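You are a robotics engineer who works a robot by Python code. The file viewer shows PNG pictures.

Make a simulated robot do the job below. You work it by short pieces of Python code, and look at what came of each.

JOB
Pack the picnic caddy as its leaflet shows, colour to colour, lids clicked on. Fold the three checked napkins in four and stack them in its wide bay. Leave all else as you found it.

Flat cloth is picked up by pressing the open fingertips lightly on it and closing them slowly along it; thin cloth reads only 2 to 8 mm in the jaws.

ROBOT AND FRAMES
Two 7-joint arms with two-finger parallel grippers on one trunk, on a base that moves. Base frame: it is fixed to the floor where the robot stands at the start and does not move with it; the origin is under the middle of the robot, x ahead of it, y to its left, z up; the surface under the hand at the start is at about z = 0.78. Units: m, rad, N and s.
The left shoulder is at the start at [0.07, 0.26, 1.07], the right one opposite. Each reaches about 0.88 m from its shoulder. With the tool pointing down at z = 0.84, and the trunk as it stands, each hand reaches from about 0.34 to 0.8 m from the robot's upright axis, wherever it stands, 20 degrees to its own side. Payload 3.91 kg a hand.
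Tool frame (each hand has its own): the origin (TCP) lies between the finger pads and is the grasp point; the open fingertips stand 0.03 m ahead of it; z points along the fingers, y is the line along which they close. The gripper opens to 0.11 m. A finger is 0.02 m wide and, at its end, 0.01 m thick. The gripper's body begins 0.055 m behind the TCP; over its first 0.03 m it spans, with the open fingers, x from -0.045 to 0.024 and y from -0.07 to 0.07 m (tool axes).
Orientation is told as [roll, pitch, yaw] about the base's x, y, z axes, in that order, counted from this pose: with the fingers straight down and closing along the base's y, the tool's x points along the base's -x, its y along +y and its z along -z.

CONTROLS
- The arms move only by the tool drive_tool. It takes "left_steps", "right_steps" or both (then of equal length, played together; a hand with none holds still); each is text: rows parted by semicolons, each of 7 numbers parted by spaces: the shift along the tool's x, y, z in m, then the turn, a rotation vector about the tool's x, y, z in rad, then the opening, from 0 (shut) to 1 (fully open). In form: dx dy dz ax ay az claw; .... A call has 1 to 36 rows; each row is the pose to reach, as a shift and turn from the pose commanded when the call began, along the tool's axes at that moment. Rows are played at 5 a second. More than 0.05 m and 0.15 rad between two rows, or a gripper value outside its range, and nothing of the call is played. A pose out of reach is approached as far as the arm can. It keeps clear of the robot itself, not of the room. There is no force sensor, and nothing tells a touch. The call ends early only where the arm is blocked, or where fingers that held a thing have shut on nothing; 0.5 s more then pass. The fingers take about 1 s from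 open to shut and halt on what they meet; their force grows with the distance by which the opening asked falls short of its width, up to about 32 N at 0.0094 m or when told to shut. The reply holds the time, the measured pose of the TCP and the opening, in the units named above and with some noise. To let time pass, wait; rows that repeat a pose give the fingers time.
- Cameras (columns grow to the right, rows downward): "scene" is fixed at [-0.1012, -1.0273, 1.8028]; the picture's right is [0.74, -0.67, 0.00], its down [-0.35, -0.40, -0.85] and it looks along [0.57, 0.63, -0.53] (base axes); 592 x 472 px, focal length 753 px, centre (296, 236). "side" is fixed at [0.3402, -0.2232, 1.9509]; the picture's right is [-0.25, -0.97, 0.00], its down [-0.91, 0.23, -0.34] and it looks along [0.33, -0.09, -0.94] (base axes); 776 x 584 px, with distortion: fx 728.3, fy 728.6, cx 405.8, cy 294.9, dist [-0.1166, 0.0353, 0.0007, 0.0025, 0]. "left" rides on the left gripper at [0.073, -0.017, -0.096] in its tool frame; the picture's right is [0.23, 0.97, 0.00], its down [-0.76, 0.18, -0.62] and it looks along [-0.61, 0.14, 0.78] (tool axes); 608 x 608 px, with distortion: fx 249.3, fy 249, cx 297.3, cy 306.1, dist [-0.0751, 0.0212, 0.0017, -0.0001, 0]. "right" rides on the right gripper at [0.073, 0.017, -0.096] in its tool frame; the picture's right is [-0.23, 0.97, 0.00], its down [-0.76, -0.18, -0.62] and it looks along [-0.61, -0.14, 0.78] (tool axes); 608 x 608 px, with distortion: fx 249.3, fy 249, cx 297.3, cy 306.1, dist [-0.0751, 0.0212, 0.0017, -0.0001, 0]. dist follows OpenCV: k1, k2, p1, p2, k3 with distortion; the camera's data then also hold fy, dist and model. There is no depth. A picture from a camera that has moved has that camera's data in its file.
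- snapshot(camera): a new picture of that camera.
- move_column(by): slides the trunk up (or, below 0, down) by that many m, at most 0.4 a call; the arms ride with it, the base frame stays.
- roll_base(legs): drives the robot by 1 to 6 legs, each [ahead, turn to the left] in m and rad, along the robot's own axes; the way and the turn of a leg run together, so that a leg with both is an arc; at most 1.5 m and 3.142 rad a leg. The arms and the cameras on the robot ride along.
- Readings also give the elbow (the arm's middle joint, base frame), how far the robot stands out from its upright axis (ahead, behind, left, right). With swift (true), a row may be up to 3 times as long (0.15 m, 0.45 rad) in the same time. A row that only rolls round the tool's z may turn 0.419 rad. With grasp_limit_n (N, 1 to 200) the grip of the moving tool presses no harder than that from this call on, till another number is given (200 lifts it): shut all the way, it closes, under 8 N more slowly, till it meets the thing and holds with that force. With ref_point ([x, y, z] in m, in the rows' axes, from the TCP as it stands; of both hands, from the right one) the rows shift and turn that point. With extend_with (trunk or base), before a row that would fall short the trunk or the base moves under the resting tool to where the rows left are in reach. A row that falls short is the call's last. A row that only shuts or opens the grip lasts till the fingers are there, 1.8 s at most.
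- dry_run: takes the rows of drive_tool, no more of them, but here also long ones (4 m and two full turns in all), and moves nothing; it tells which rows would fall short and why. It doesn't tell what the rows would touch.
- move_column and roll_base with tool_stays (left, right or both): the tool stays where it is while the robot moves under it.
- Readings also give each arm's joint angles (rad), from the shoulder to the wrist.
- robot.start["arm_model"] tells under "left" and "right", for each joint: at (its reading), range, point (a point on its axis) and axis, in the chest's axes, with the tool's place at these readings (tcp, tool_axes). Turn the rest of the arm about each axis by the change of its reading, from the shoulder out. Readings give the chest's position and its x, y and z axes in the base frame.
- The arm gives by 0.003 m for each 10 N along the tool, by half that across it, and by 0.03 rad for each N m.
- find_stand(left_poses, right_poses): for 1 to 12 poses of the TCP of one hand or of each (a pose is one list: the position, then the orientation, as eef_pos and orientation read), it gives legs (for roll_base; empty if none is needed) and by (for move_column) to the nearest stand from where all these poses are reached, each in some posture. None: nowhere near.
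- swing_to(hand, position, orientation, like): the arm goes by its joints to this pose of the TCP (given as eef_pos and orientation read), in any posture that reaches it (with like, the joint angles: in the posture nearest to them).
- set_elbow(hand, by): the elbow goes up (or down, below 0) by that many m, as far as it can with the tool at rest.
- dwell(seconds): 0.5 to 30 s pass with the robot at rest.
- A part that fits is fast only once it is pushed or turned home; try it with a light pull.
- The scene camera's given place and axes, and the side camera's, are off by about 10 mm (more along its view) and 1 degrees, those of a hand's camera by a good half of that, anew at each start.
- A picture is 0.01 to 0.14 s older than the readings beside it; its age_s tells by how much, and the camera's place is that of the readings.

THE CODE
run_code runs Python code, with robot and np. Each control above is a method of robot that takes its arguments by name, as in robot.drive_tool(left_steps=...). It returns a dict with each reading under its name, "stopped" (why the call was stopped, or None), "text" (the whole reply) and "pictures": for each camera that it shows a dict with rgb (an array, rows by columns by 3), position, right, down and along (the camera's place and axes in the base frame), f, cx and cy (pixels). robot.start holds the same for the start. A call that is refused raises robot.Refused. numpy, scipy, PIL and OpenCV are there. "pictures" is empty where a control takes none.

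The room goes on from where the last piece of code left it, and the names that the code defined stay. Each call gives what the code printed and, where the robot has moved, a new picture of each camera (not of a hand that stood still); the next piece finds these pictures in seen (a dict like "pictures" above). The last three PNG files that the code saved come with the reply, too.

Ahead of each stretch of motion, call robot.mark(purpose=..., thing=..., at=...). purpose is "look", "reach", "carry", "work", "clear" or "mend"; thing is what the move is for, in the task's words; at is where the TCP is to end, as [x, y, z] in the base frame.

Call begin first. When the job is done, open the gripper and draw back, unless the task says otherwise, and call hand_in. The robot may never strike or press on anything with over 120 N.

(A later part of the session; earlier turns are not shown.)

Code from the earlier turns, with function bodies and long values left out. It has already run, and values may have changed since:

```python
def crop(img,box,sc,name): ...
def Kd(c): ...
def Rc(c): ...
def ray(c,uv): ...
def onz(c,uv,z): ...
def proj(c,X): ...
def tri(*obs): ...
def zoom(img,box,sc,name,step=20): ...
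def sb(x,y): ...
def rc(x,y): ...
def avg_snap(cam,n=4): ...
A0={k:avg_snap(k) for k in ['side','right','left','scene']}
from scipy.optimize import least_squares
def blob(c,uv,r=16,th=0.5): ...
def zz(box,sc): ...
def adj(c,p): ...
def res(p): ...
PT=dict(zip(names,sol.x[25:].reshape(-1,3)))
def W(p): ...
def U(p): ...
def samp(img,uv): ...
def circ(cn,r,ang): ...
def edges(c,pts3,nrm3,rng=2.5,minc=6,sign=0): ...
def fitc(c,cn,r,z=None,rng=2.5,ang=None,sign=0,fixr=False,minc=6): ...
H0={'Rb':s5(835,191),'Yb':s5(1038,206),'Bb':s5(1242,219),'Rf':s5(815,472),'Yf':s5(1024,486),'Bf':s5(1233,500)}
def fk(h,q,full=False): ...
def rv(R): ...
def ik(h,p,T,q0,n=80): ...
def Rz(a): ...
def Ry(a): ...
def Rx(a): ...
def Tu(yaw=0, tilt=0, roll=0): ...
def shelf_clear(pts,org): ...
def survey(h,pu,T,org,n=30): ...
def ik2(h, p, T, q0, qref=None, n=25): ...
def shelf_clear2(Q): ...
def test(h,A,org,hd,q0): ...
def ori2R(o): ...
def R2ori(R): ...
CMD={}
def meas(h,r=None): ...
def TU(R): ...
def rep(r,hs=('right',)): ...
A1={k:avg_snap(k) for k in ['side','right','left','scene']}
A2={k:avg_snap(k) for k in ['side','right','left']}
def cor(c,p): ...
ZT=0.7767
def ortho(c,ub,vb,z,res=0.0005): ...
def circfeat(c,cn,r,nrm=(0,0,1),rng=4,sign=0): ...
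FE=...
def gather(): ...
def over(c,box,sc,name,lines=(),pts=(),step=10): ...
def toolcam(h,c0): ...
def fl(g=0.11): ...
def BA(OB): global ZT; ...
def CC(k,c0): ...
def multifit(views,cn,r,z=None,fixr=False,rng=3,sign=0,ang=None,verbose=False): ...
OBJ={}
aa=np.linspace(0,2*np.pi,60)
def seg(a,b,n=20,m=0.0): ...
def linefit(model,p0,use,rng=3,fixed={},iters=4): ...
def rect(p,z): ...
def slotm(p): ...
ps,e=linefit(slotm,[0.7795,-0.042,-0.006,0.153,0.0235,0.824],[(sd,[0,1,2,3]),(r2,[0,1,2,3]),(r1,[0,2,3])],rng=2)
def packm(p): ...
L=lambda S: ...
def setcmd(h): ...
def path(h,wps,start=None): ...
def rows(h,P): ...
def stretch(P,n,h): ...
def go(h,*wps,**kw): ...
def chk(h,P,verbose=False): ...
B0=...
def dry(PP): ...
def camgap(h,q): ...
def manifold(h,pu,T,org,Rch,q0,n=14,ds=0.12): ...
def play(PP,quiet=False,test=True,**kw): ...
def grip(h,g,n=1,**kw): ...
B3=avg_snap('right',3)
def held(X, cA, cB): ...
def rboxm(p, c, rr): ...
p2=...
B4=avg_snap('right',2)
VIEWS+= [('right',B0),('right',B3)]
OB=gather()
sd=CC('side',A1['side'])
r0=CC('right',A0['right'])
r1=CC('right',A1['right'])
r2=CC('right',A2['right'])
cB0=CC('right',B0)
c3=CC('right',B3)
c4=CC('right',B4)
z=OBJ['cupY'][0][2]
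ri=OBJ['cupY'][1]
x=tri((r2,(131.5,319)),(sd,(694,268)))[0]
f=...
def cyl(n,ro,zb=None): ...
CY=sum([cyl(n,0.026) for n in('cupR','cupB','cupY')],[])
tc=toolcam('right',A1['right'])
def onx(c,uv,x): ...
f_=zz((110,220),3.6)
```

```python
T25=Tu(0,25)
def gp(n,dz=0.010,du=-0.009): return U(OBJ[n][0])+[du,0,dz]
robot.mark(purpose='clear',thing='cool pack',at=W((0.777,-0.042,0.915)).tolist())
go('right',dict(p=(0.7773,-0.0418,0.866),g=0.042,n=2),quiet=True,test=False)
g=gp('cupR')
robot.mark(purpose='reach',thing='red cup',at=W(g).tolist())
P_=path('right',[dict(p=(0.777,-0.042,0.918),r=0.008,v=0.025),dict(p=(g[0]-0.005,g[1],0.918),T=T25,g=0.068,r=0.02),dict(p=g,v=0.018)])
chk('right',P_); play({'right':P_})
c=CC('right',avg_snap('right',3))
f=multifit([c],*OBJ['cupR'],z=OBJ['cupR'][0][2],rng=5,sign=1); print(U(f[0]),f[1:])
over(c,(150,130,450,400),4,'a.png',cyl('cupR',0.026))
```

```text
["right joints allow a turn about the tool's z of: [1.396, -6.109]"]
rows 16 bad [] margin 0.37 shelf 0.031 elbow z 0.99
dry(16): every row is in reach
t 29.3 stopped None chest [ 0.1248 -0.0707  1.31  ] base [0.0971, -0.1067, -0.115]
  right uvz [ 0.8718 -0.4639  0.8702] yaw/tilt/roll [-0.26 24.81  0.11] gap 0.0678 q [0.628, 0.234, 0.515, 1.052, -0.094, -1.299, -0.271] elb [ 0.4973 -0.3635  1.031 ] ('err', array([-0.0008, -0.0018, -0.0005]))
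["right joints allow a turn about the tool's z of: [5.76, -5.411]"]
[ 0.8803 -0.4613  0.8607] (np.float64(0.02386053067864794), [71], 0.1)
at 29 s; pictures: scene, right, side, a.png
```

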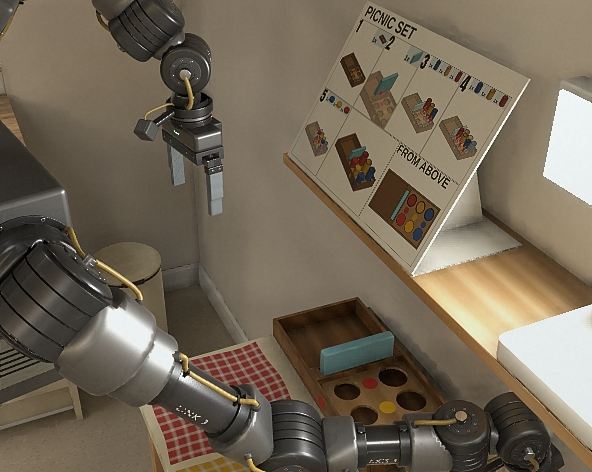

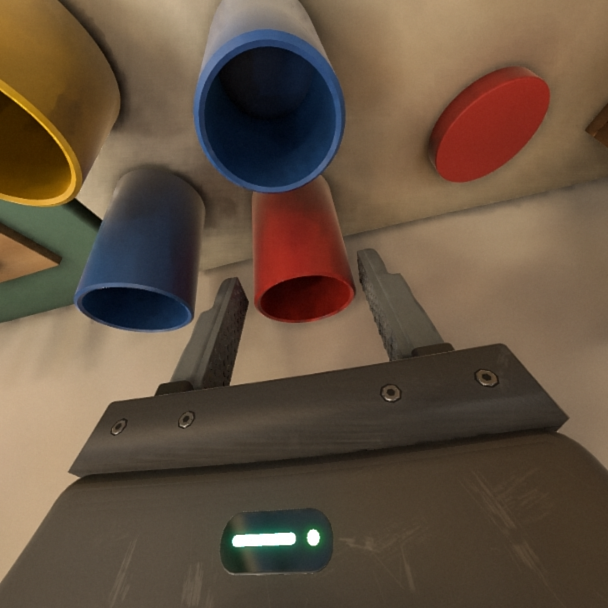

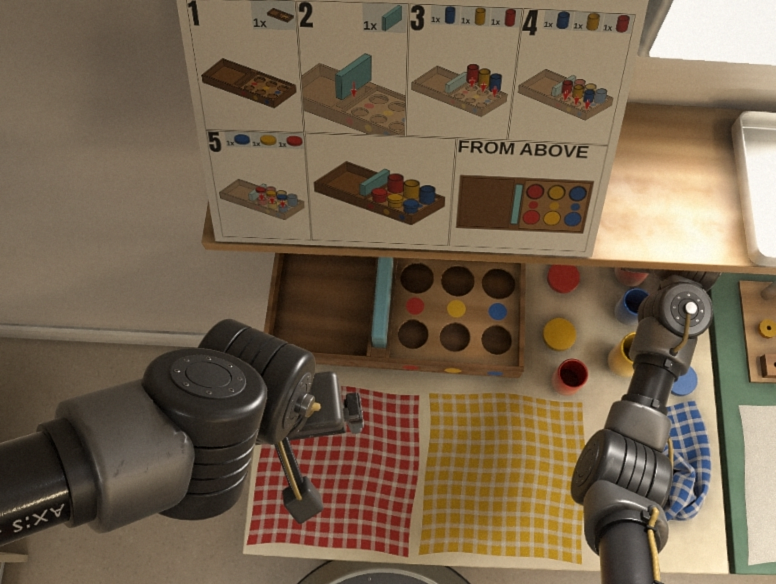

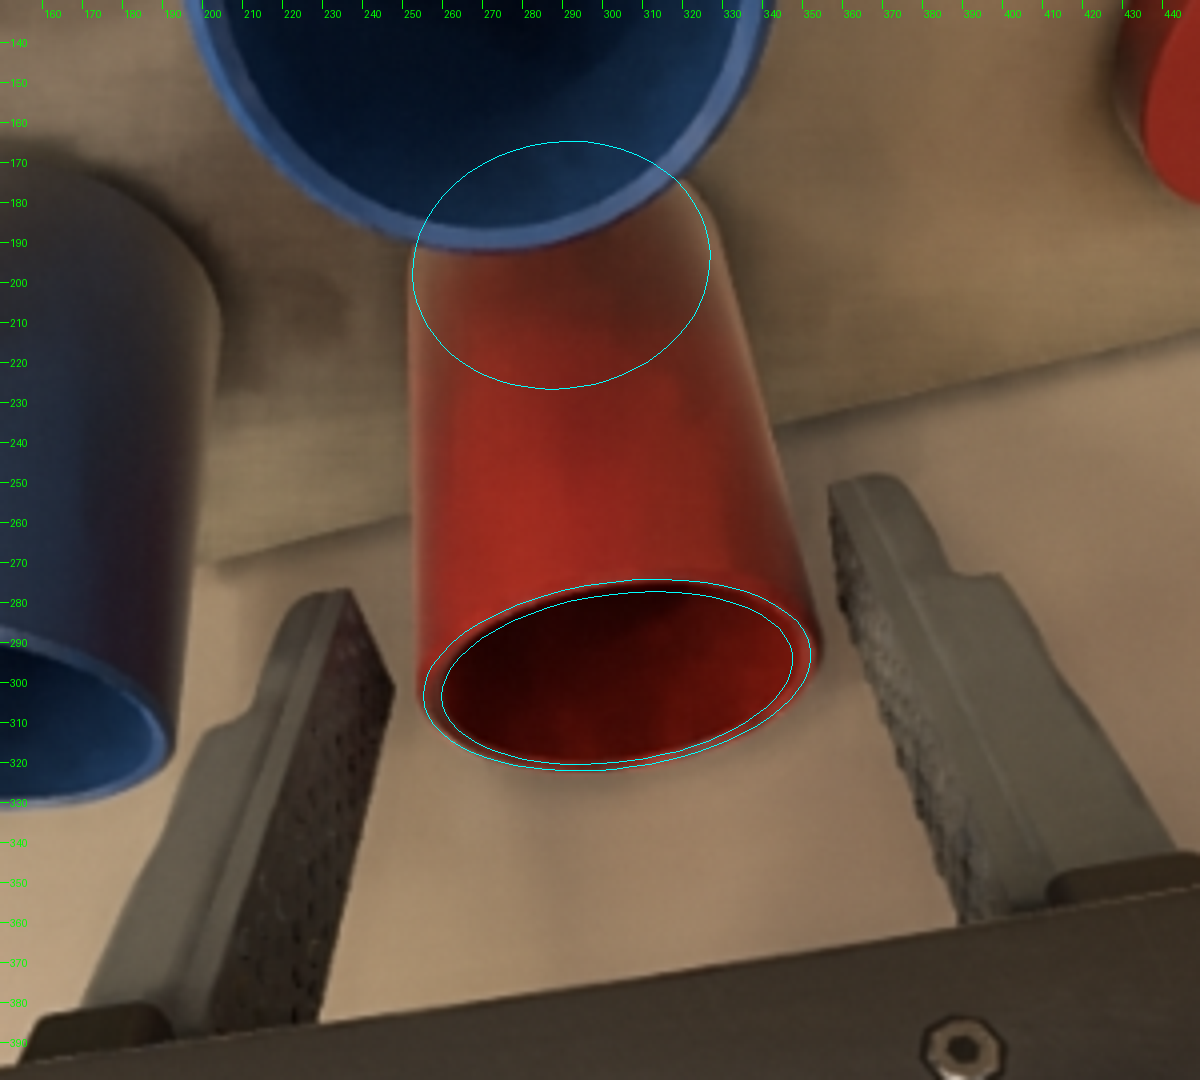

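```python
def cylcurves(c,top,ax,ro,ri,H,parts):
    ax=ax/np.linalg.norm(ax); d=c['position']-top; d=d-ax*(d@ax); D=np.linalg.norm(d); e1=d/D; e2=np.cross(ax,e1); out={}
    def arc(cn,r,a0,a1,n): 
        a=np.linspace(a0,a1,n); N=np.outer(np.cos(a),e1)+np.outer(np.sin(a),e2); return cn+r*N,N
    at=np.arccos(ro/D)
    if 'i' in parts: out['i']=arc(top,ri,-np.pi,np.pi,72)
    if 'o' in parts: out['o']=arc(top,ro,at+.1,2*np.pi-at-.1,36)
    if 'b' in parts: out['b']=arc(top-H*ax,ro,-at+.1,at-.1,36)
    for k,s in (('l',1),('r',-1)):
        if k in parts:
            N=np.cos(at)*e1+s*np.sin(at)*e2; out[k]=(top+ro*N-np.outer(np.linspace(.03,.97,30)*H,ax),np.tile(N,(30,1)))
    return out
def chroma(c):
    c=dict(c); a=c['rgb'].astype(float); s=a.sum(2,keepdims=True)+15; c['rgb']=a/s*400; return c
def curvefit(model,p0,views,prior,rngs=(5,3,2,1.5),useC='lrb'):
    p=np.array(p0,float); CH=[chroma(c) for c in views]
    for rg in rngs:
        D=[]
        for vi,c in enumerate(views):
            for k,(X,N) in model(p,c,vi).items():
                uv=proj(c,X); ok=(uv>6).all(1)&(uv[:,0]<c['rgb'].shape[1]-6)&(uv[:,1]<c['rgb'].shape[0]-6)
                if ok.sum()<4: continue
                E=edges(CH[vi] if k[0] in useC else c,X[ok],N[ok],rg,minc=3)
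                if len(E): D.append((vi,k,E))
        def f(p,split=False):
            out=[]; M=[model(p,c,vi) for vi,c in enumerate(views)]
            for vi,k,E in D:
                q=proj(views[vi],M[vi][k][0]); t=np.gradient(q,axis=0); t/=np.linalg.norm(t,axis=1)[:,None]
                j=np.argmin(((E[:,None]-q[None])**2).sum(2),1); e=E-q[j]; out.append((e[:,0]*t[j,1]-e[:,1]*t[j,0])/0.4)
            if split: return {(vi,k):(len(o),round(float(np.median(abs(o))*.4),2)) for (vi,k,E),o in zip(D,out)}
            out.append([(p[k]-x)/s for k,(x,s) in prior.items()]*3)
            return np.concatenate(out)
        p=least_squares(f,p,loss='cauchy',x_scale=.001,diff_step=None).x
    return p,f(p,True)
def cylfit(c,p0,parts='ilrb',prior=None,rngs=(5,3,2,1.5)):
    # p: top uvz, lean du/dz, dv/dz, ro, ri, H
    m=lambda p,c,vi:cylcurves(c,W(p[:3]),W([p[3],p[4],1]),p[5],p[6],p[7],parts)
    pr={k:(p0[k],1e-5) for k in (5,6,7)}; pr.update(prior or {})
    return curvefit(m,p0,[c],pr,rngs)
def cyllines(c,p): return [X for X,N in cylcurves(c,W(p[:3]),W([p[3],p[4],1]),p[5],p[6],p[7],'iolrb').values()]
def bot(p): return p[:3]-p[7]*np.array([p[3],p[4],1])/np.linalg.norm([p[3],p[4],1])
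cA=c
pc,e=cylfit(cA,np.r_[U(f[0]),0,0,0.027,0.0239,0.0825],'ilr',{2:(0.8607,1e-5),5:(0.027,1),6:(0.024,1)}); print(pc,e)
p=U(CMD['right'][0]); go('right',dict(p=p+[0,0.0022,0],g=0.062),quiet=True,test=False)
print(grip('right',0.0,grasp_limit_n=12))
cG=CC('right',avg_snap('right',3))
pc2,e=cylfit(cG,pc,'ilr',{2:(0.8607,1e-5)}); print(pc2,e)
over(cG,(150,130,450,400),4,'a.png',cyllines(cG,pc2))
```

```text
[ 0.8825 -0.4614  0.8607 -0.0003  0.0098  0.0267  0.0258  0.0825] {(0, 'i'): (65, 0.11), (0, 'l'): (24, 0.38), (0, 'r'): (25, 0.33)}
["right joints allow a turn about the tool's z of: [5.76, -5.411]"]
t 31.4 stopped None chest [ 0.1245 -0.0705  1.31  ] base [0.0971, -0.1067, -0.115]
  right uvz [ 0.8716 -0.4612  0.8706] yaw/tilt/roll [-0.26 24.81  0.11] gap 0.0534 q [0.628, 0.23, 0.511, 1.056, -0.091, -1.302, -0.269] elb [ 0.497  -0.3625  1.031 ] ('err', array([-0.001 , -0.0013, -0.0001]))
["right joints allow a turn about the tool's z of: [5.76, -5.411]"]
0.0534
[ 0.8819 -0.4613  0.8607  0.0026  0.0051  0.0267  0.0258  0.0825] {(0, 'i'): (66, 0.21), (0, 'l'): (22, 0.32), (0, 'r'): (24, 0.31)}
at 31 s; pictures: scene, right, side, a.png
```

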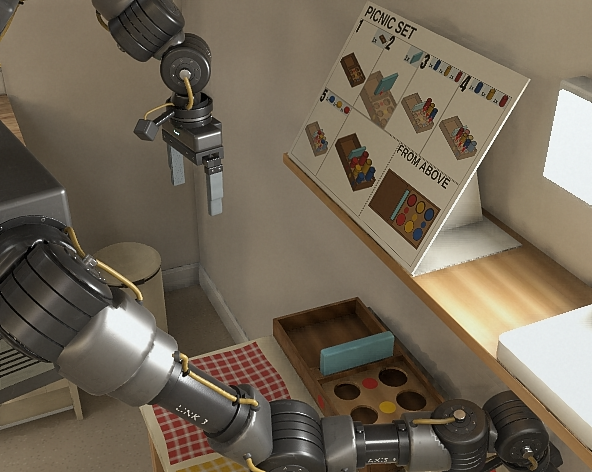

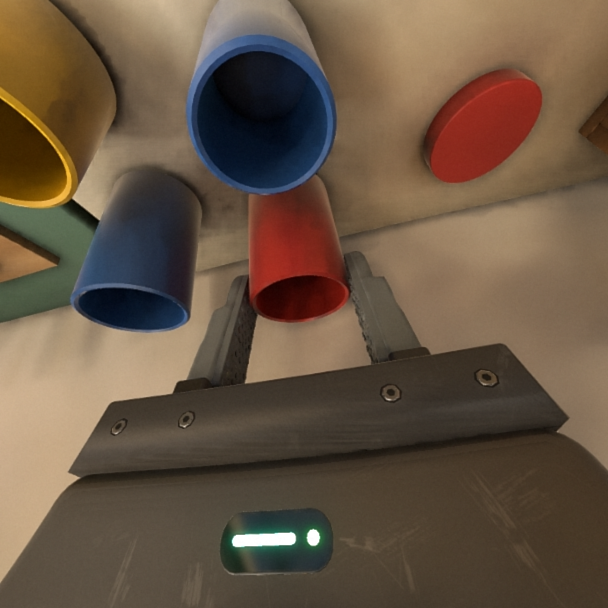

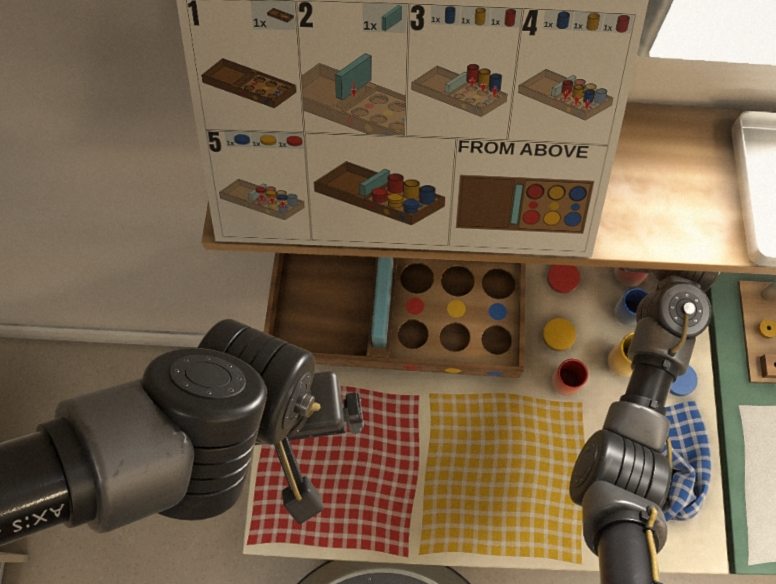

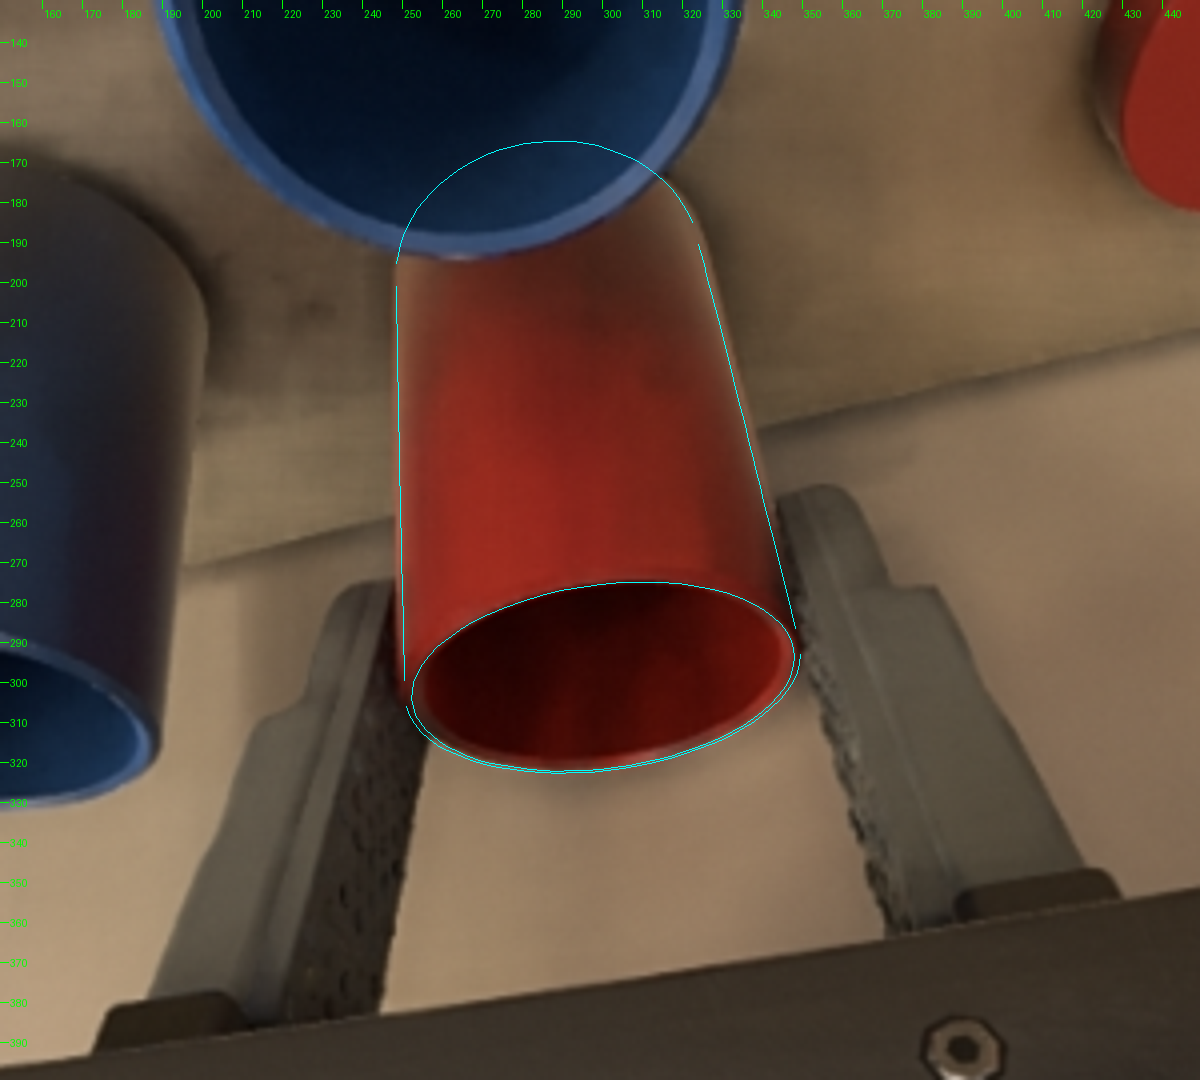

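```python
def curvefit(model,p0,views,prior,rngs=(5,3,2,1.5),useC='lrb',signs={'i':1,'h':1}):
    p=np.array(p0,float); CH=[chroma(c) for c in views]
    for rg in rngs:
        D=[]
        for vi,c in enumerate(views):
            for k,(X,N) in model(p,c,vi).items():
                uv=proj(c,X); ok=(uv>6).all(1)&(uv[:,0]<c['rgb'].shape[1]-6)&(uv[:,1]<c['rgb'].shape[0]-6)
                if ok.sum()<4: continue
                E=edges(CH[vi] if k[0] in useC else c,X[ok],N[ok],rg,minc=3,sign=signs.get(k[0],0))
                if len(E): D.append((vi,k,E))
        def f(p,split=False):
            out=[]; M=[model(p,c,vi) for vi,c in enumerate(views)]
            for vi,k,E in D:
                q=proj(views[vi],M[vi][k][0]); t=np.gradient(q,axis=0); t/=np.linalg.norm(t,axis=1)[:,None]
                j=np.argmin(((E[:,None]-q[None])**2).sum(2),1); e=E-q[j]; out.append((e[:,0]*t[j,1]-e[:,1]*t[j,0])/0.4)
            if split: return {(vi,k):(len(o),round(float(np.median(abs(o))*.4),2)) for (vi,k,E),o in zip(D,out)}
            out.append([(p[k]-x)/s for k,(x,s) in prior.items()]*3)
            return np.concatenate(out)
        p=least_squares(f,p,loss='cauchy',x_scale=.001).x
    return p,f(p,True)
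pc2,e=cylfit(cG,[0.8803,-0.4613,0.8607,0,0,0.0267,0.024,0.0825],'ilr',{6:(0.024,0.0005)}); print(pc2,e)
def holearc(c,cn,r,half=1.5):
    d=c['position']-cn; a0=np.arctan2(d[1],d[0]); a=a0+np.linspace(-half,half,40); N=np.c_[np.cos(a),np.sin(a),0*a]; return cn+r*N,N
ZD=0.8103
for k,vs in dict(Rf=[r2,c3,c4],Yf=[r2,c3,c4,cB0],Bf=[r2,cB0],Yb=[r2,c3,c4],Bb=[r2,c3,c4],Rb=[r2,r1]).items():
    def m(p,c,vi):
        cn=W([p[0],p[1],ZD])
        return {'h':holearc(c,cn,p[2],3.1 if vi==0 else 1.5)}
    p,e=curvefit(m,np.r_[U(OBJ[k][0])[:2],OBJ[k][1]],[sd]+vs,{},(3,2,1.5)); print(k,p,e)
off=pc2[:3]-U(meas('right')[0]); print(off)
hb=U(OBJ['Rb'][0]); tg=np.array([hb[0]-0.0087,hb[1],0.924])
g=U(CMD['right'][0])
P_=path('right',[dict(p=(g[0],g[1],0.90),r=0.02,v=0.02),dict(p=(0.86,-0.34,0.925),r=0.04),dict(p=tg+[0.003,-0.04,0.001],r=0.03),dict(p=tg-[0,0,0.004])])
chk('right',P_)
robot.mark(purpose='carry',thing='red cup',at=W([tg[0],tg[1],0.879]).tolist())
play({'right':P_})
cH=CC('right',avg_snap('right',3))
def carry_p(p,cA,cB):
    top=U(held(W(p[:3]),cA,cB)); b=U(held(W(bot(p)),cA,cB)); d=(top-b)/(top-b)[2]; return np.r_[top,d[:2],p[5:]]
ph=carry_p(pc2,cG,cH); print('pred',ph,bot(ph))
over(cH,(150,100,450,380),4,'a.png',cyllines(cH,ph)+[circ(*OBJ[k],aa) for k in H0])
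```

```text
[ 0.8827 -0.4614  0.859  -0.0019  0.0033  0.0267  0.0243  0.0825] {(0, 'i'): (67, 0.12), (0, 'l'): (25, 0.42), (0, 'r'): (27, 0.41)}
Rf [ 0.7361 -0.0944  0.0248] {(0, 'h'): (40, 0.15), (1, 'h'): (40, 0.13), (2, 'h'): (32, 0.47), (3, 'h'): (32, 0.48)}
Yf [ 0.7357 -0.1623  0.0248] {(0, 'h'): (40, 0.14), (1, 'h'): (40, 0.18), (2, 'h'): (40, 0.32), (3, 'h'): (32, 0.16), (4, 'h'): (40, 0.12)}
Bf [ 0.7351 -0.2302  0.0247] {(0, 'h'): (40, 0.11), (1, 'h'): (40, 0.1), (2, 'h'): (40, 0.15)}
Yb [ 0.8334 -0.1631  0.0275] {(0, 'h'): (40, 0.13), (1, 'h'): (40, 0.1), (2, 'h'): (40, 0.28), (3, 'h'): (39, 0.16)}
Bb [ 0.8332 -0.231   0.0275] {(0, 'h'): (40, 0.24), (1, 'h'): (40, 0.12), (2, 'h'): (40, 0.24), (3, 'h'): (40, 0.14)}
Rb [ 0.8335 -0.0954  0.0273] {(0, 'h'): (40, 0.24), (1, 'h'): (40, 0.09), (2, 'h'): (40, 0.08)}
[ 0.0112 -0.0002 -0.0116]
rows 12 bad [] margin 0.40 shelf 0.024 elbow z 1.01
dry(12): every row is in reach
t 34.9 stopped None chest [ 0.1247 -0.0704  1.31  ] base [0.0971, -0.1067, -0.115]
  right uvz [ 0.8251 -0.0961  0.9201] yaw/tilt/roll [-0.26 24.81  0.29] gap 0.0534 q [0.63, -0.014, -0.387, 1.299, 0.257, -1.522, 0.316] elb [ 0.4831 -0.2449  1.021 ] ('err', array([ 0.0004, -0.0007,  0.0001]))
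["right joints allow a turn about the tool's z of: [2.269, -6.109]"]
pred [ 0.8364 -0.0965  0.9087 -0.0032  0.0013  0.0267  0.0243  0.0825] [ 0.8366 -0.0966  0.8262]
at 35 s; pictures: scene, right, side, a.png
```

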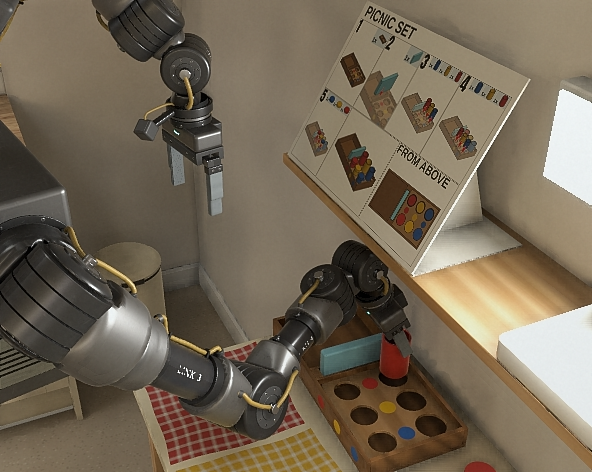

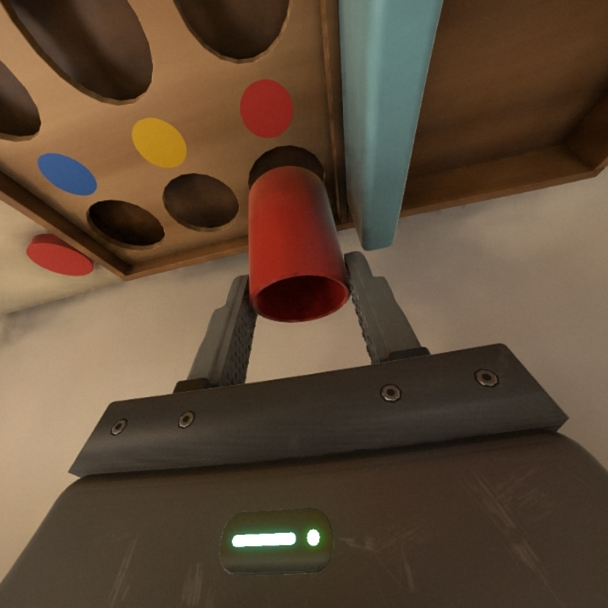

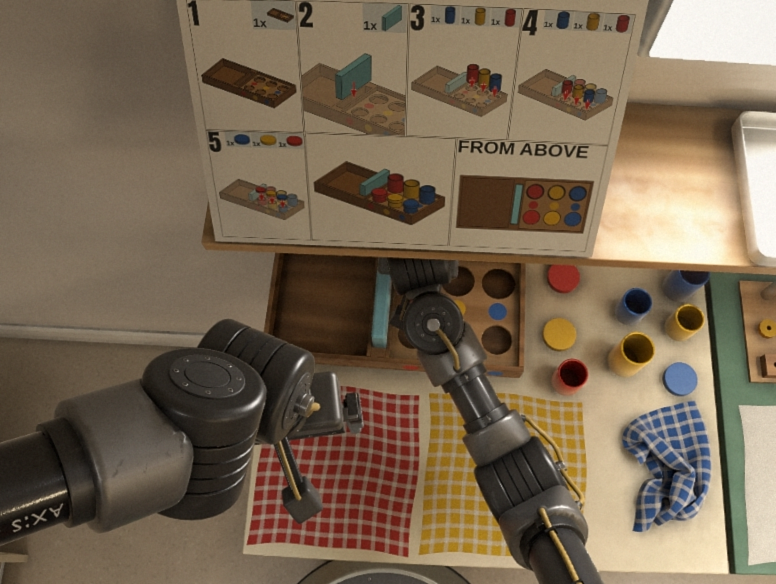

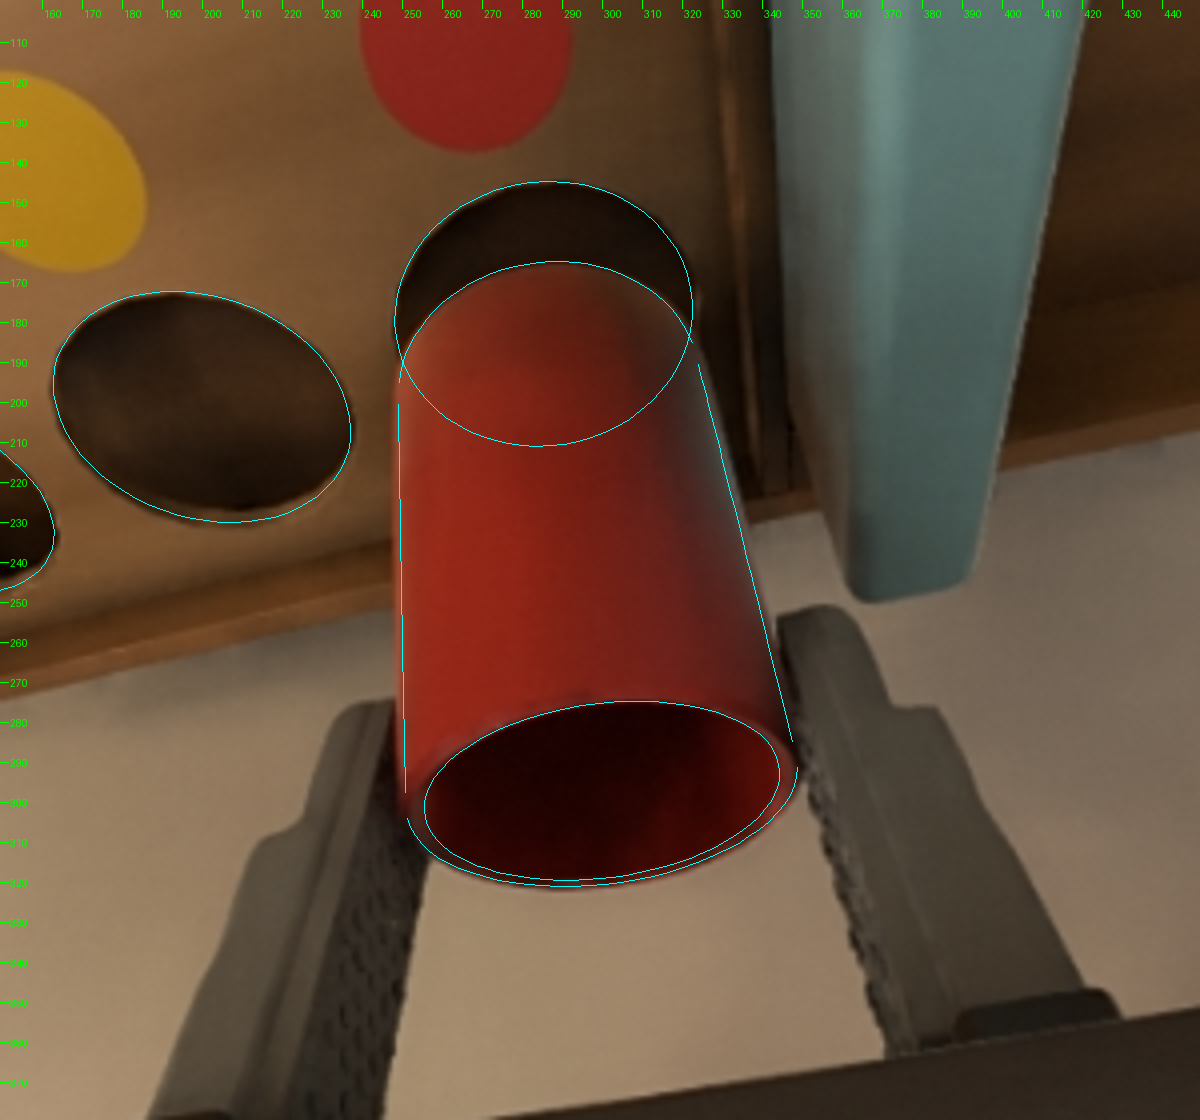

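```python
sc_=CC('scene',avg_snap('scene',4))
def m(p,c,vi):
    d=cylcurves(c,W(p[:3]),W([p[3],p[4],1]),p[5],p[6],p[7],'ilrb' if vi==0 else 'lrb')
    if vi==1:
        for k in 'lr': d[k]=(d[k][0][14:],d[k][1][14:])
    return d
for uc in ('lrb',''):
    p,e=curvefit(m,ph,[cH,sc_],{5:(0.0268,0.0003),6:(0.024,0.0005),7:(0.0823,0.0007),3:(0,0.01),4:(0,0.01)},(2.5,2,1.5),useC=uc); print(p,bot(p),e)
def holefit(c,k,half=1.1,r=None):
    r=r or (0.0276 if k[1]=='b' else 0.0248)
    p,e=curvefit(lambda p,c,vi:{'h':holearc(c,W([p[0],p[1],ZD]),r,half)},U(OBJ[k][0])[:2],[c],{},(4,2,1.5)); return p,e
print(holefit(cH,'Rb'),holefit(cH,'Yb',1.5),holefit(sc_,'Yb',3.1),holefit(sc_,'Rb',1.5))
for n in ('dotR','dotY','dotB'):
    for c in (cH,sc_):
        f=circfeat(c,PT[n],0.015); print(n, None if f is None else (U(onz(c,f[0],PT[n][2])-PT[n]),f[1]))
over(sc_,(365,315,430,400),11,'a.png',cyllines(sc_,p)+[circ(*OBJ[k],aa) for k in H0])
```

```text
[ 0.8354 -0.0964  0.9093 -0.0023 -0.004   0.0267  0.0241  0.0826] [ 0.8356 -0.0961  0.8267] {(0, 'i'): (51, 0.12), (0, 'b'): (31, 0.4), (0, 'l'): (24, 0.23), (0, 'r'): (12, 0.65), (1, 'b'): (33, 0.36), (1, 'l'): (14, 0.78), (1, 'r'): (15, 0.31)}
[ 0.8337 -0.0961  0.9103 -0.0031 -0.0012  0.0272  0.0238  0.0785] [ 0.8339 -0.096   0.8318] {(0, 'i'): (48, 0.11), (0, 'b'): (36, 0.1), (0, 'l'): (30, 0.13), (0, 'r'): (27, 0.14), (1, 'b'): (36, 0.41), (1, 'l'): (16, 0.18), (1, 'r'): (16, 0.21)}
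(array([ 0.8341, -0.0949]), {(0, 'h'): (40, 0.14)}) (array([ 0.8337, -0.1629]), {(0, 'h'): (40, 0.2)}) (array([ 0.8334, -0.1638]), {(0, 'h'): (28, 0.15)}) (array([ 0.8339, -0.0959]), {(0, 'h'): (40, 0.11)})
dotR (array([0.0005, 0.0002, 0.    ]), np.float64(0.015042820726315225))
dotR (array([-0.0001, -0.0003,  0.    ]), np.float64(0.014900712998209673))
dotY (array([ 0.0003, -0.0001,  0.    ]), np.float64(0.01515675926253107))
dotY (array([ 0., -0.,  0.]), np.float64(0.015074196931241514))
dotB (array([ 0.0003, -0.0005,  0.    ]), np.float64(0.015024716980710437))
dotB (array([0.0001, 0.    , 0.    ]), np.float64(0.01470777783008477))
at 35 s; pictures: a.png
```

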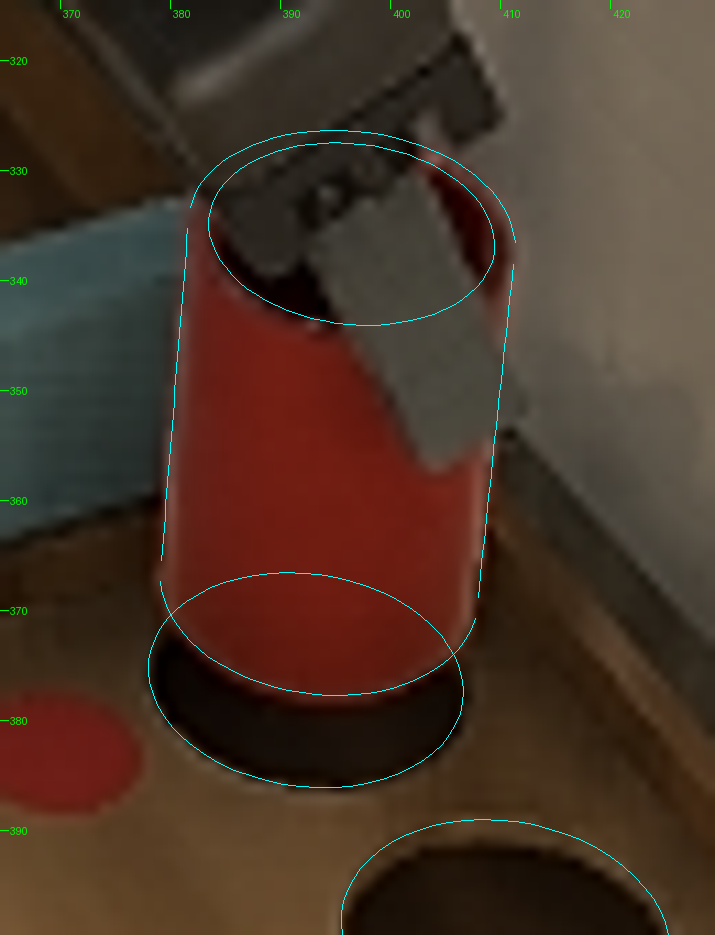

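```python
PCUP=p.copy()
q=U(CMD['right'][0])+[0.0001,0.001,0]
go('right',dict(p=[q[0],q[1],0.912],v=0.008,r=0.002),dict(p=[q[0],q[1],0.897],v=0.006,r=0.002),dict(p=[q[0],q[1],0.8780],v=0.012))
```

```text
dry(6): every row is in reach
t 36.5 stopped None chest [ 0.1246 -0.0703  1.31  ] base [0.0971, -0.1067, -0.115]
  right uvz [ 0.8247 -0.0951  0.8786] yaw/tilt/roll [-0.26 24.69  0.29] gap 0.0534 q [0.602, -0.031, -0.372, 1.201, 0.246, -1.403, 0.318] elb [ 0.4743 -0.2405  1.015 ] ('err', array([-0.0002, -0.0007,  0.0006]))
["right joints allow a turn about the tool's z of: [1.571, -6.109]"]
at 36 s; pictures: scene, right, side
```

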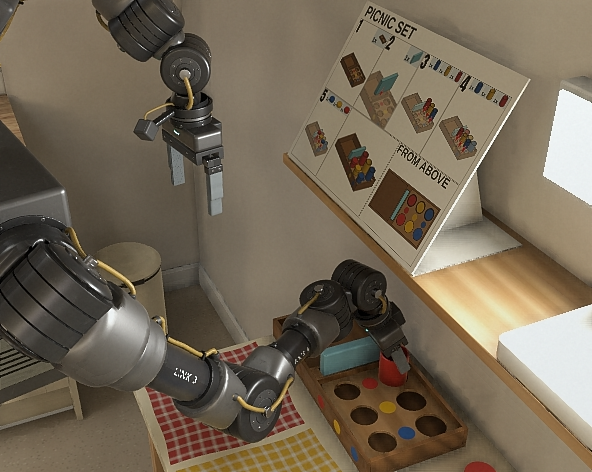

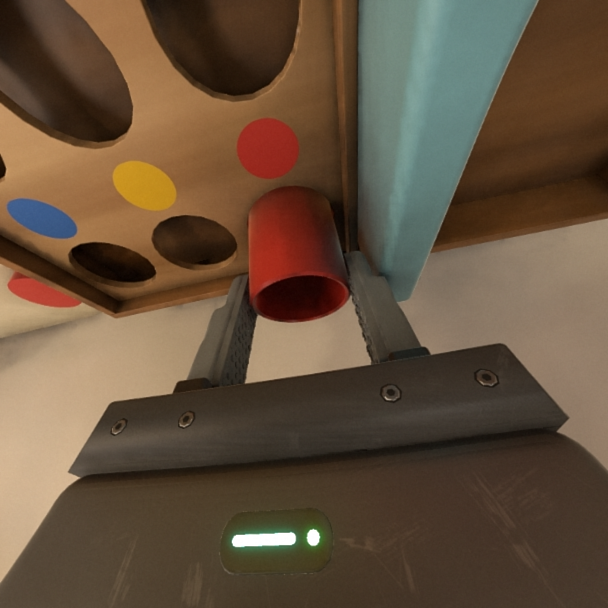

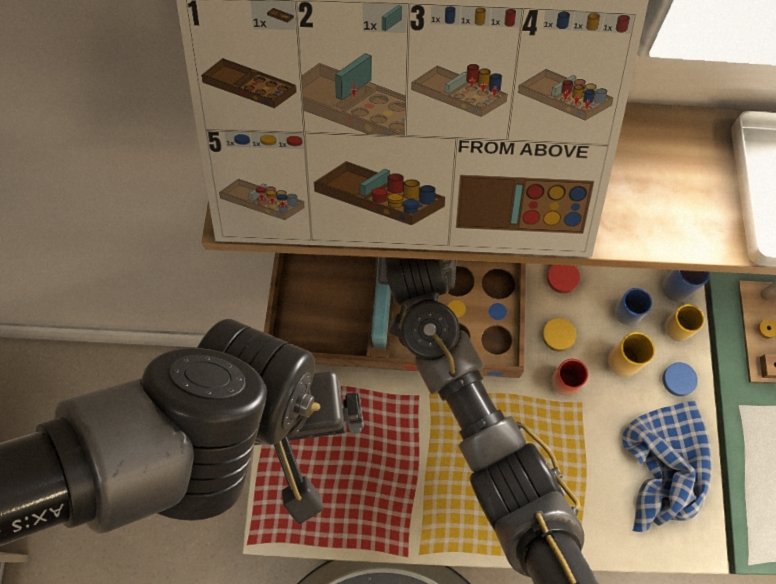

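```python
HOLE={'Rb':(0.8338,-0.0951),'Yb':(0.8335,-0.1630),'Bb':(0.8332,-0.2310),'Rf':(0.7361,-0.0944),'Yf':(0.7357,-0.1623),'Bf':(0.7352,-0.2302)}
BIAS=np.array([0.0005,0.001,0])
def here(h='right'): return U(CMD[h][0])
def release(thing,g,zup):
    p=here(); robot.mark(purpose='clear',thing=thing,at=W([p[0],p[1],zup]).tolist())
    go('right',dict(g=g,n=2),quiet=True,test=False)
def reach(thing,n,zup,gop,T=T25,dz=0.010,du=-0.009,via=None):
    p=here(); g=gp(n,dz,du)+BIAS
    robot.mark(purpose='reach',thing=thing,at=W(g).tolist())
    P_=path('right',[dict(p=(p[0],p[1],zup+0.004),r=0.008,v=0.025)]+(via or [])+[dict(p=(g[0]-0.003,g[1],max(zup,g[2]+0.04)),T=T,g=gop,r=0.02),dict(p=g,v=0.018)])
    chk('right',P_); play({'right':P_})
    c=CC('right',avg_snap('right',3))
    f=multifit([c],*OBJ[n],z=OBJ[n][0][2],rng=5,sign=1); print(n,'seen',U(f[0]),f[1:],'rel',U(f[0]-meas('right')[0]))
    return c,f
def grasp(n,f,lim,gpre):
    d=U(f[0]-meas('right')[0])[1]
    if abs(d)>0.004: raise RuntimeError('off centre')
    if abs(d)>0.001: go('right',dict(p=here()+[0,d,0],g=gpre),quiet=True,test=False)
    gap=grip('right',0.0,grasp_limit_n=lim,quiet=True); print('gap',gap)
    c=CC('right',avg_snap('right',3)); f=multifit([c],*f[:2],z=f[0][2],rng=4,sign=1); off=U(f[0]-meas('right')[0]); print('held',U(f[0]),f[1:],'off',off)
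    return c,f,off
def hover(thing,k,off,zc,zh,via):
    g=here(); tg=np.array([HOLE[k][0]-off[0],HOLE[k][1]-off[1]+0.0007,zh])
    P_=path('right',[dict(p=(g[0],g[1],zc-0.015),r=0.02,v=0.02)]+[dict(p=(a,b,zc),r=0.04) for a,b in via]+[dict(p=(tg[0],tg[1],zc),r=0.012),dict(p=tg,v=0.02)])
    chk('right',P_); robot.mark(purpose='carry',thing=thing,at=W([tg[0],tg[1],g[2]+0.008]).tolist()); play({'right':P_})
def align(k,cG,f,dims,name='a.png',usescene=True):
    cH=CC('right',avg_snap('right',3)); sc_=CC('scene',avg_snap('scene',3))
    ph=carry_p(np.r_[U(f[0]),0,0,dims],cG,cH)
    p,e=curvefit(m,ph,[cH,sc_] if usescene else [cH],{5:(dims[0],0.0002),6:(dims[1],0.0002),7:(dims[2],0.0007),2:(ph[2],0.0004),3:(ph[3],0.01),4:(ph[4],0.01)},(2.5,2,1.5),useC='')
    hp,e2=holefit(cH,k); print('pred',ph[:5],'fit',p,'bottom',bot(p),e); print('hole',hp,e2,'corr',hp-bot(p)[:2],'by pred',hp-bot(ph)[:2])
    over(cH,(190,110,400,350),4,name,cyllines(cH,p)+[circ(W([hp[0],hp[1],ZD]),OBJ[k][1],aa)])
    return hp-bot(p)[:2]
release('red cup',0.060,0.914)
c,f=reach('yellow cup','cupY',0.914,0.070)
cG,f,off=grasp('cupY',f,12,0.062); ZG=here()[2]
hover('yellow cup','Yb',off,0.925,0.912,[(0.78,-0.31)])
d=align('Yb',cG,f,PCUP[5:])
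```

```text
["right joints allow a turn about the tool's z of: [1.571, -6.109]"]
rows 14 bad [] margin 0.30 shelf 0.031 elbow z 0.95
dry(14): every row is in reach
t 41.0 stopped None chest [ 0.1247 -0.0706  1.31  ] base [0.0971, -0.1067, -0.115]
  right uvz [ 0.7098 -0.4453  0.8707] yaw/tilt/roll [-0.2  24.58  0.17] gap 0.0683 q [0.283, -0.026, 0.674, 1.768, 0.094, -1.592, -0.578] elb [ 0.3743 -0.2948  0.953 ] ('err', array([-0.0012, -0.0009, -0.    ]))
["right joints allow a turn about the tool's z of: [4.538, -3.491]"]
cupY seen [ 0.7189 -0.4448  0.8607] (np.float64(0.02377894956512366), [71], 0.13) rel [ 0.0091  0.0006 -0.01  ]
["right joints allow a turn about the tool's z of: [4.538, -3.491]"]
gap 0.0529
held [ 0.7195 -0.4451  0.8607] (np.float64(0.0237767691131047), [69], 0.17) off [ 0.0095  0.0002 -0.0096]
rows 11 bad [] margin 0.32 shelf 0.024 elbow z 0.95
dry(11): every row is in reach
t 45.7 stopped None chest [ 0.1246 -0.0707  1.31  ] base [0.0971, -0.1067, -0.115]
  right uvz [ 0.824  -0.1641  0.9125] yaw/tilt/roll [-0.09 24.81  0.29] gap 0.0529 q [0.55, 0.04, -0.241, 1.403, 0.227, -1.532, 0.194] elb [ 0.4664 -0.2737  1.003 ] ('err', array([-0.0001, -0.0015,  0.0005]))
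["right joints allow a turn about the tool's z of: [2.793, -5.934]"]
pred [ 0.8335 -0.1639  0.9026  0.0012 -0.0049] fit [ 0.8336 -0.164   0.9026  0.0006 -0.0052  0.0271  0.0237  0.0784] bottom [ 0.8335 -0.1636  0.8242] {(0, 'i'): (61, 0.2), (0, 'b'): (36, 0.07), (0, 'l'): (30, 0.14), (0, 'r'): (30, 0.16), (1, 'b'): (36, 0.11), (1, 'l'): (16, 0.19), (1, 'r'): (16, 0.15)}
hole [ 0.8331 -0.163 ] {(0, 'h'): (40, 0.15)} corr [-0.0005  0.0006] by pred [-0.0004  0.0005]
at 46 s; pictures: scene, right, side, a.png
```

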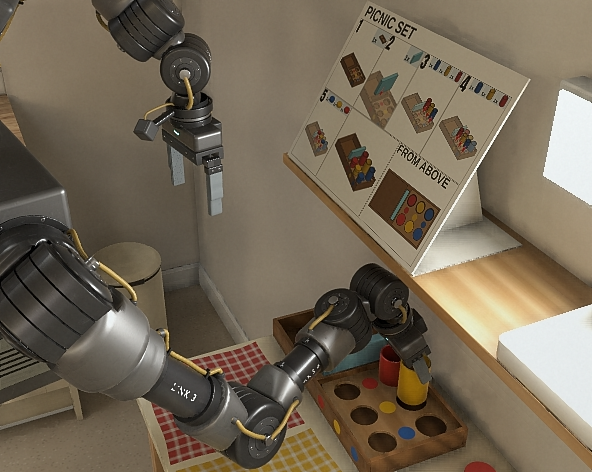

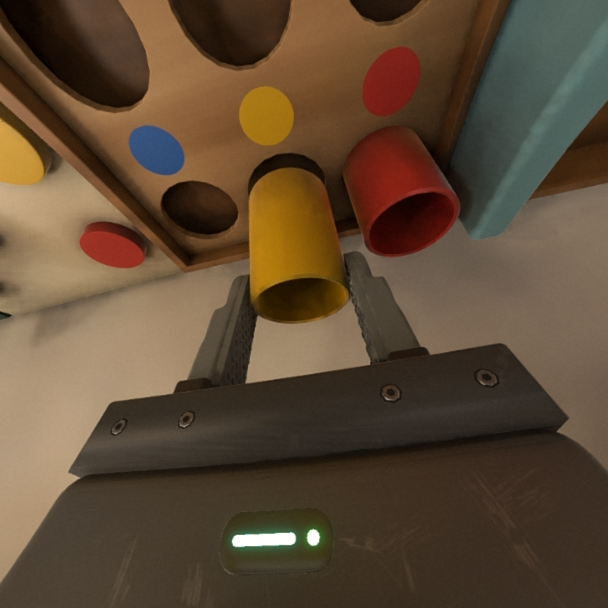

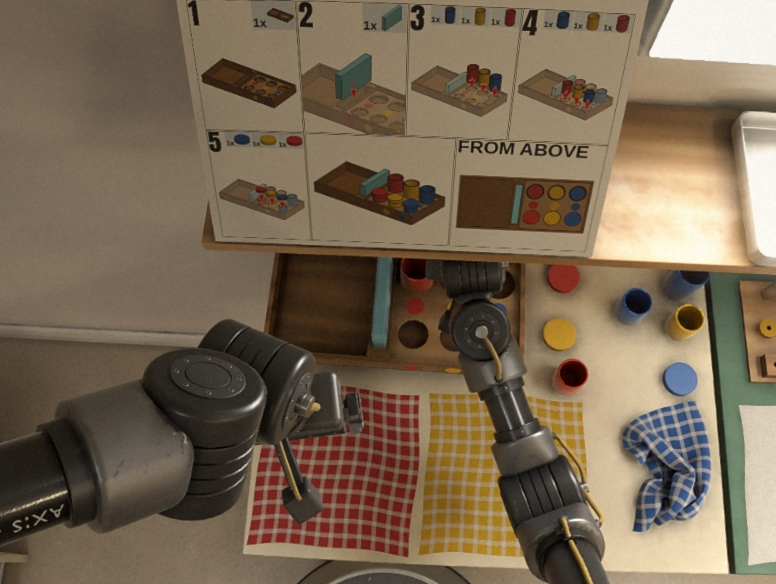

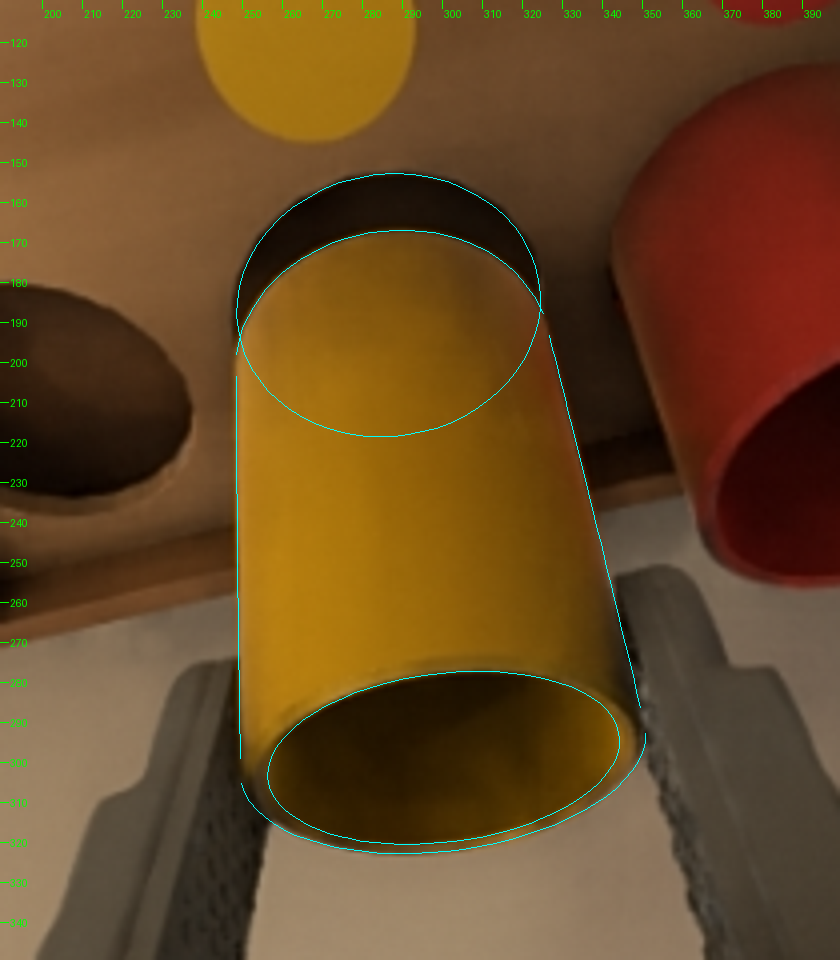

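```python
def insert(d,z):
    q=here()+[d[0],d[1],0]
    r=go('right',dict(p=[q[0],q[1],q[2]-0.005],v=0.006,r=0.002),dict(p=[q[0],q[1],q[2]-0.015],v=0.006,r=0.002),dict(p=[q[0],q[1],z],v=0.012))
    e=U(meas('right')[0]-CMD['right'][0])
    if e[2]>0.002: raise RuntimeError('did not go down')
insert(d,ZG+0.0075)
c=CC('right',avg_snap('right',2)); f=multifit([c],W([*HOLE['Yb'],0.8687]),0.0238,z=0.8687,rng=5,sign=1); print('seated',U(f[0]),f[1:])
assert np.linalg.norm(U(f[0])[:2]-HOLE['Yb'])<0.002
release('yellow cup',0.0585,0.914)
c,f=reach('blue cup','cupB',0.914,0.070)
cG,f,off=grasp('cupB',f,12,0.062); ZG=here()[2]
hover('blue cup','Bb',off,0.925,0.912,[(0.86,-0.44)])
d=align('Bb',cG,f,PCUP[5:])
```

```text
dry(5): every row is in reach
t 47.9 stopped None chest [ 0.1246 -0.0704  1.31  ] base [0.0971, -0.1067, -0.115]
  right uvz [ 0.8254 -0.163   0.8828] yaw/tilt/roll [-0.09 25.73  0.11] gap 0.0524 q [0.527, 0.033, -0.243, 1.339, 0.227, -1.431, 0.199] elb [ 0.4585 -0.2721  0.998 ] ('err', array([ 0.0019, -0.0011,  0.0046]))
["right joints allow a turn about the tool's z of: [2.094, -5.934]"]
Traceback (most recent call last):
  File "code37", line 7, in <module>
    insert(d,ZG+0.0075)
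    ~~~~~~^^^^^^^^^^^^^
  File "code37", line 6, in insert
    if e[2]>0.002: raise RuntimeError('did not go down')
                   ^^^^^^^^^^^^^^^^^^^^^^^^^^^^^^^^^^^^^
RuntimeError: did not go down
at 48 s; pictures: scene, right, side
```

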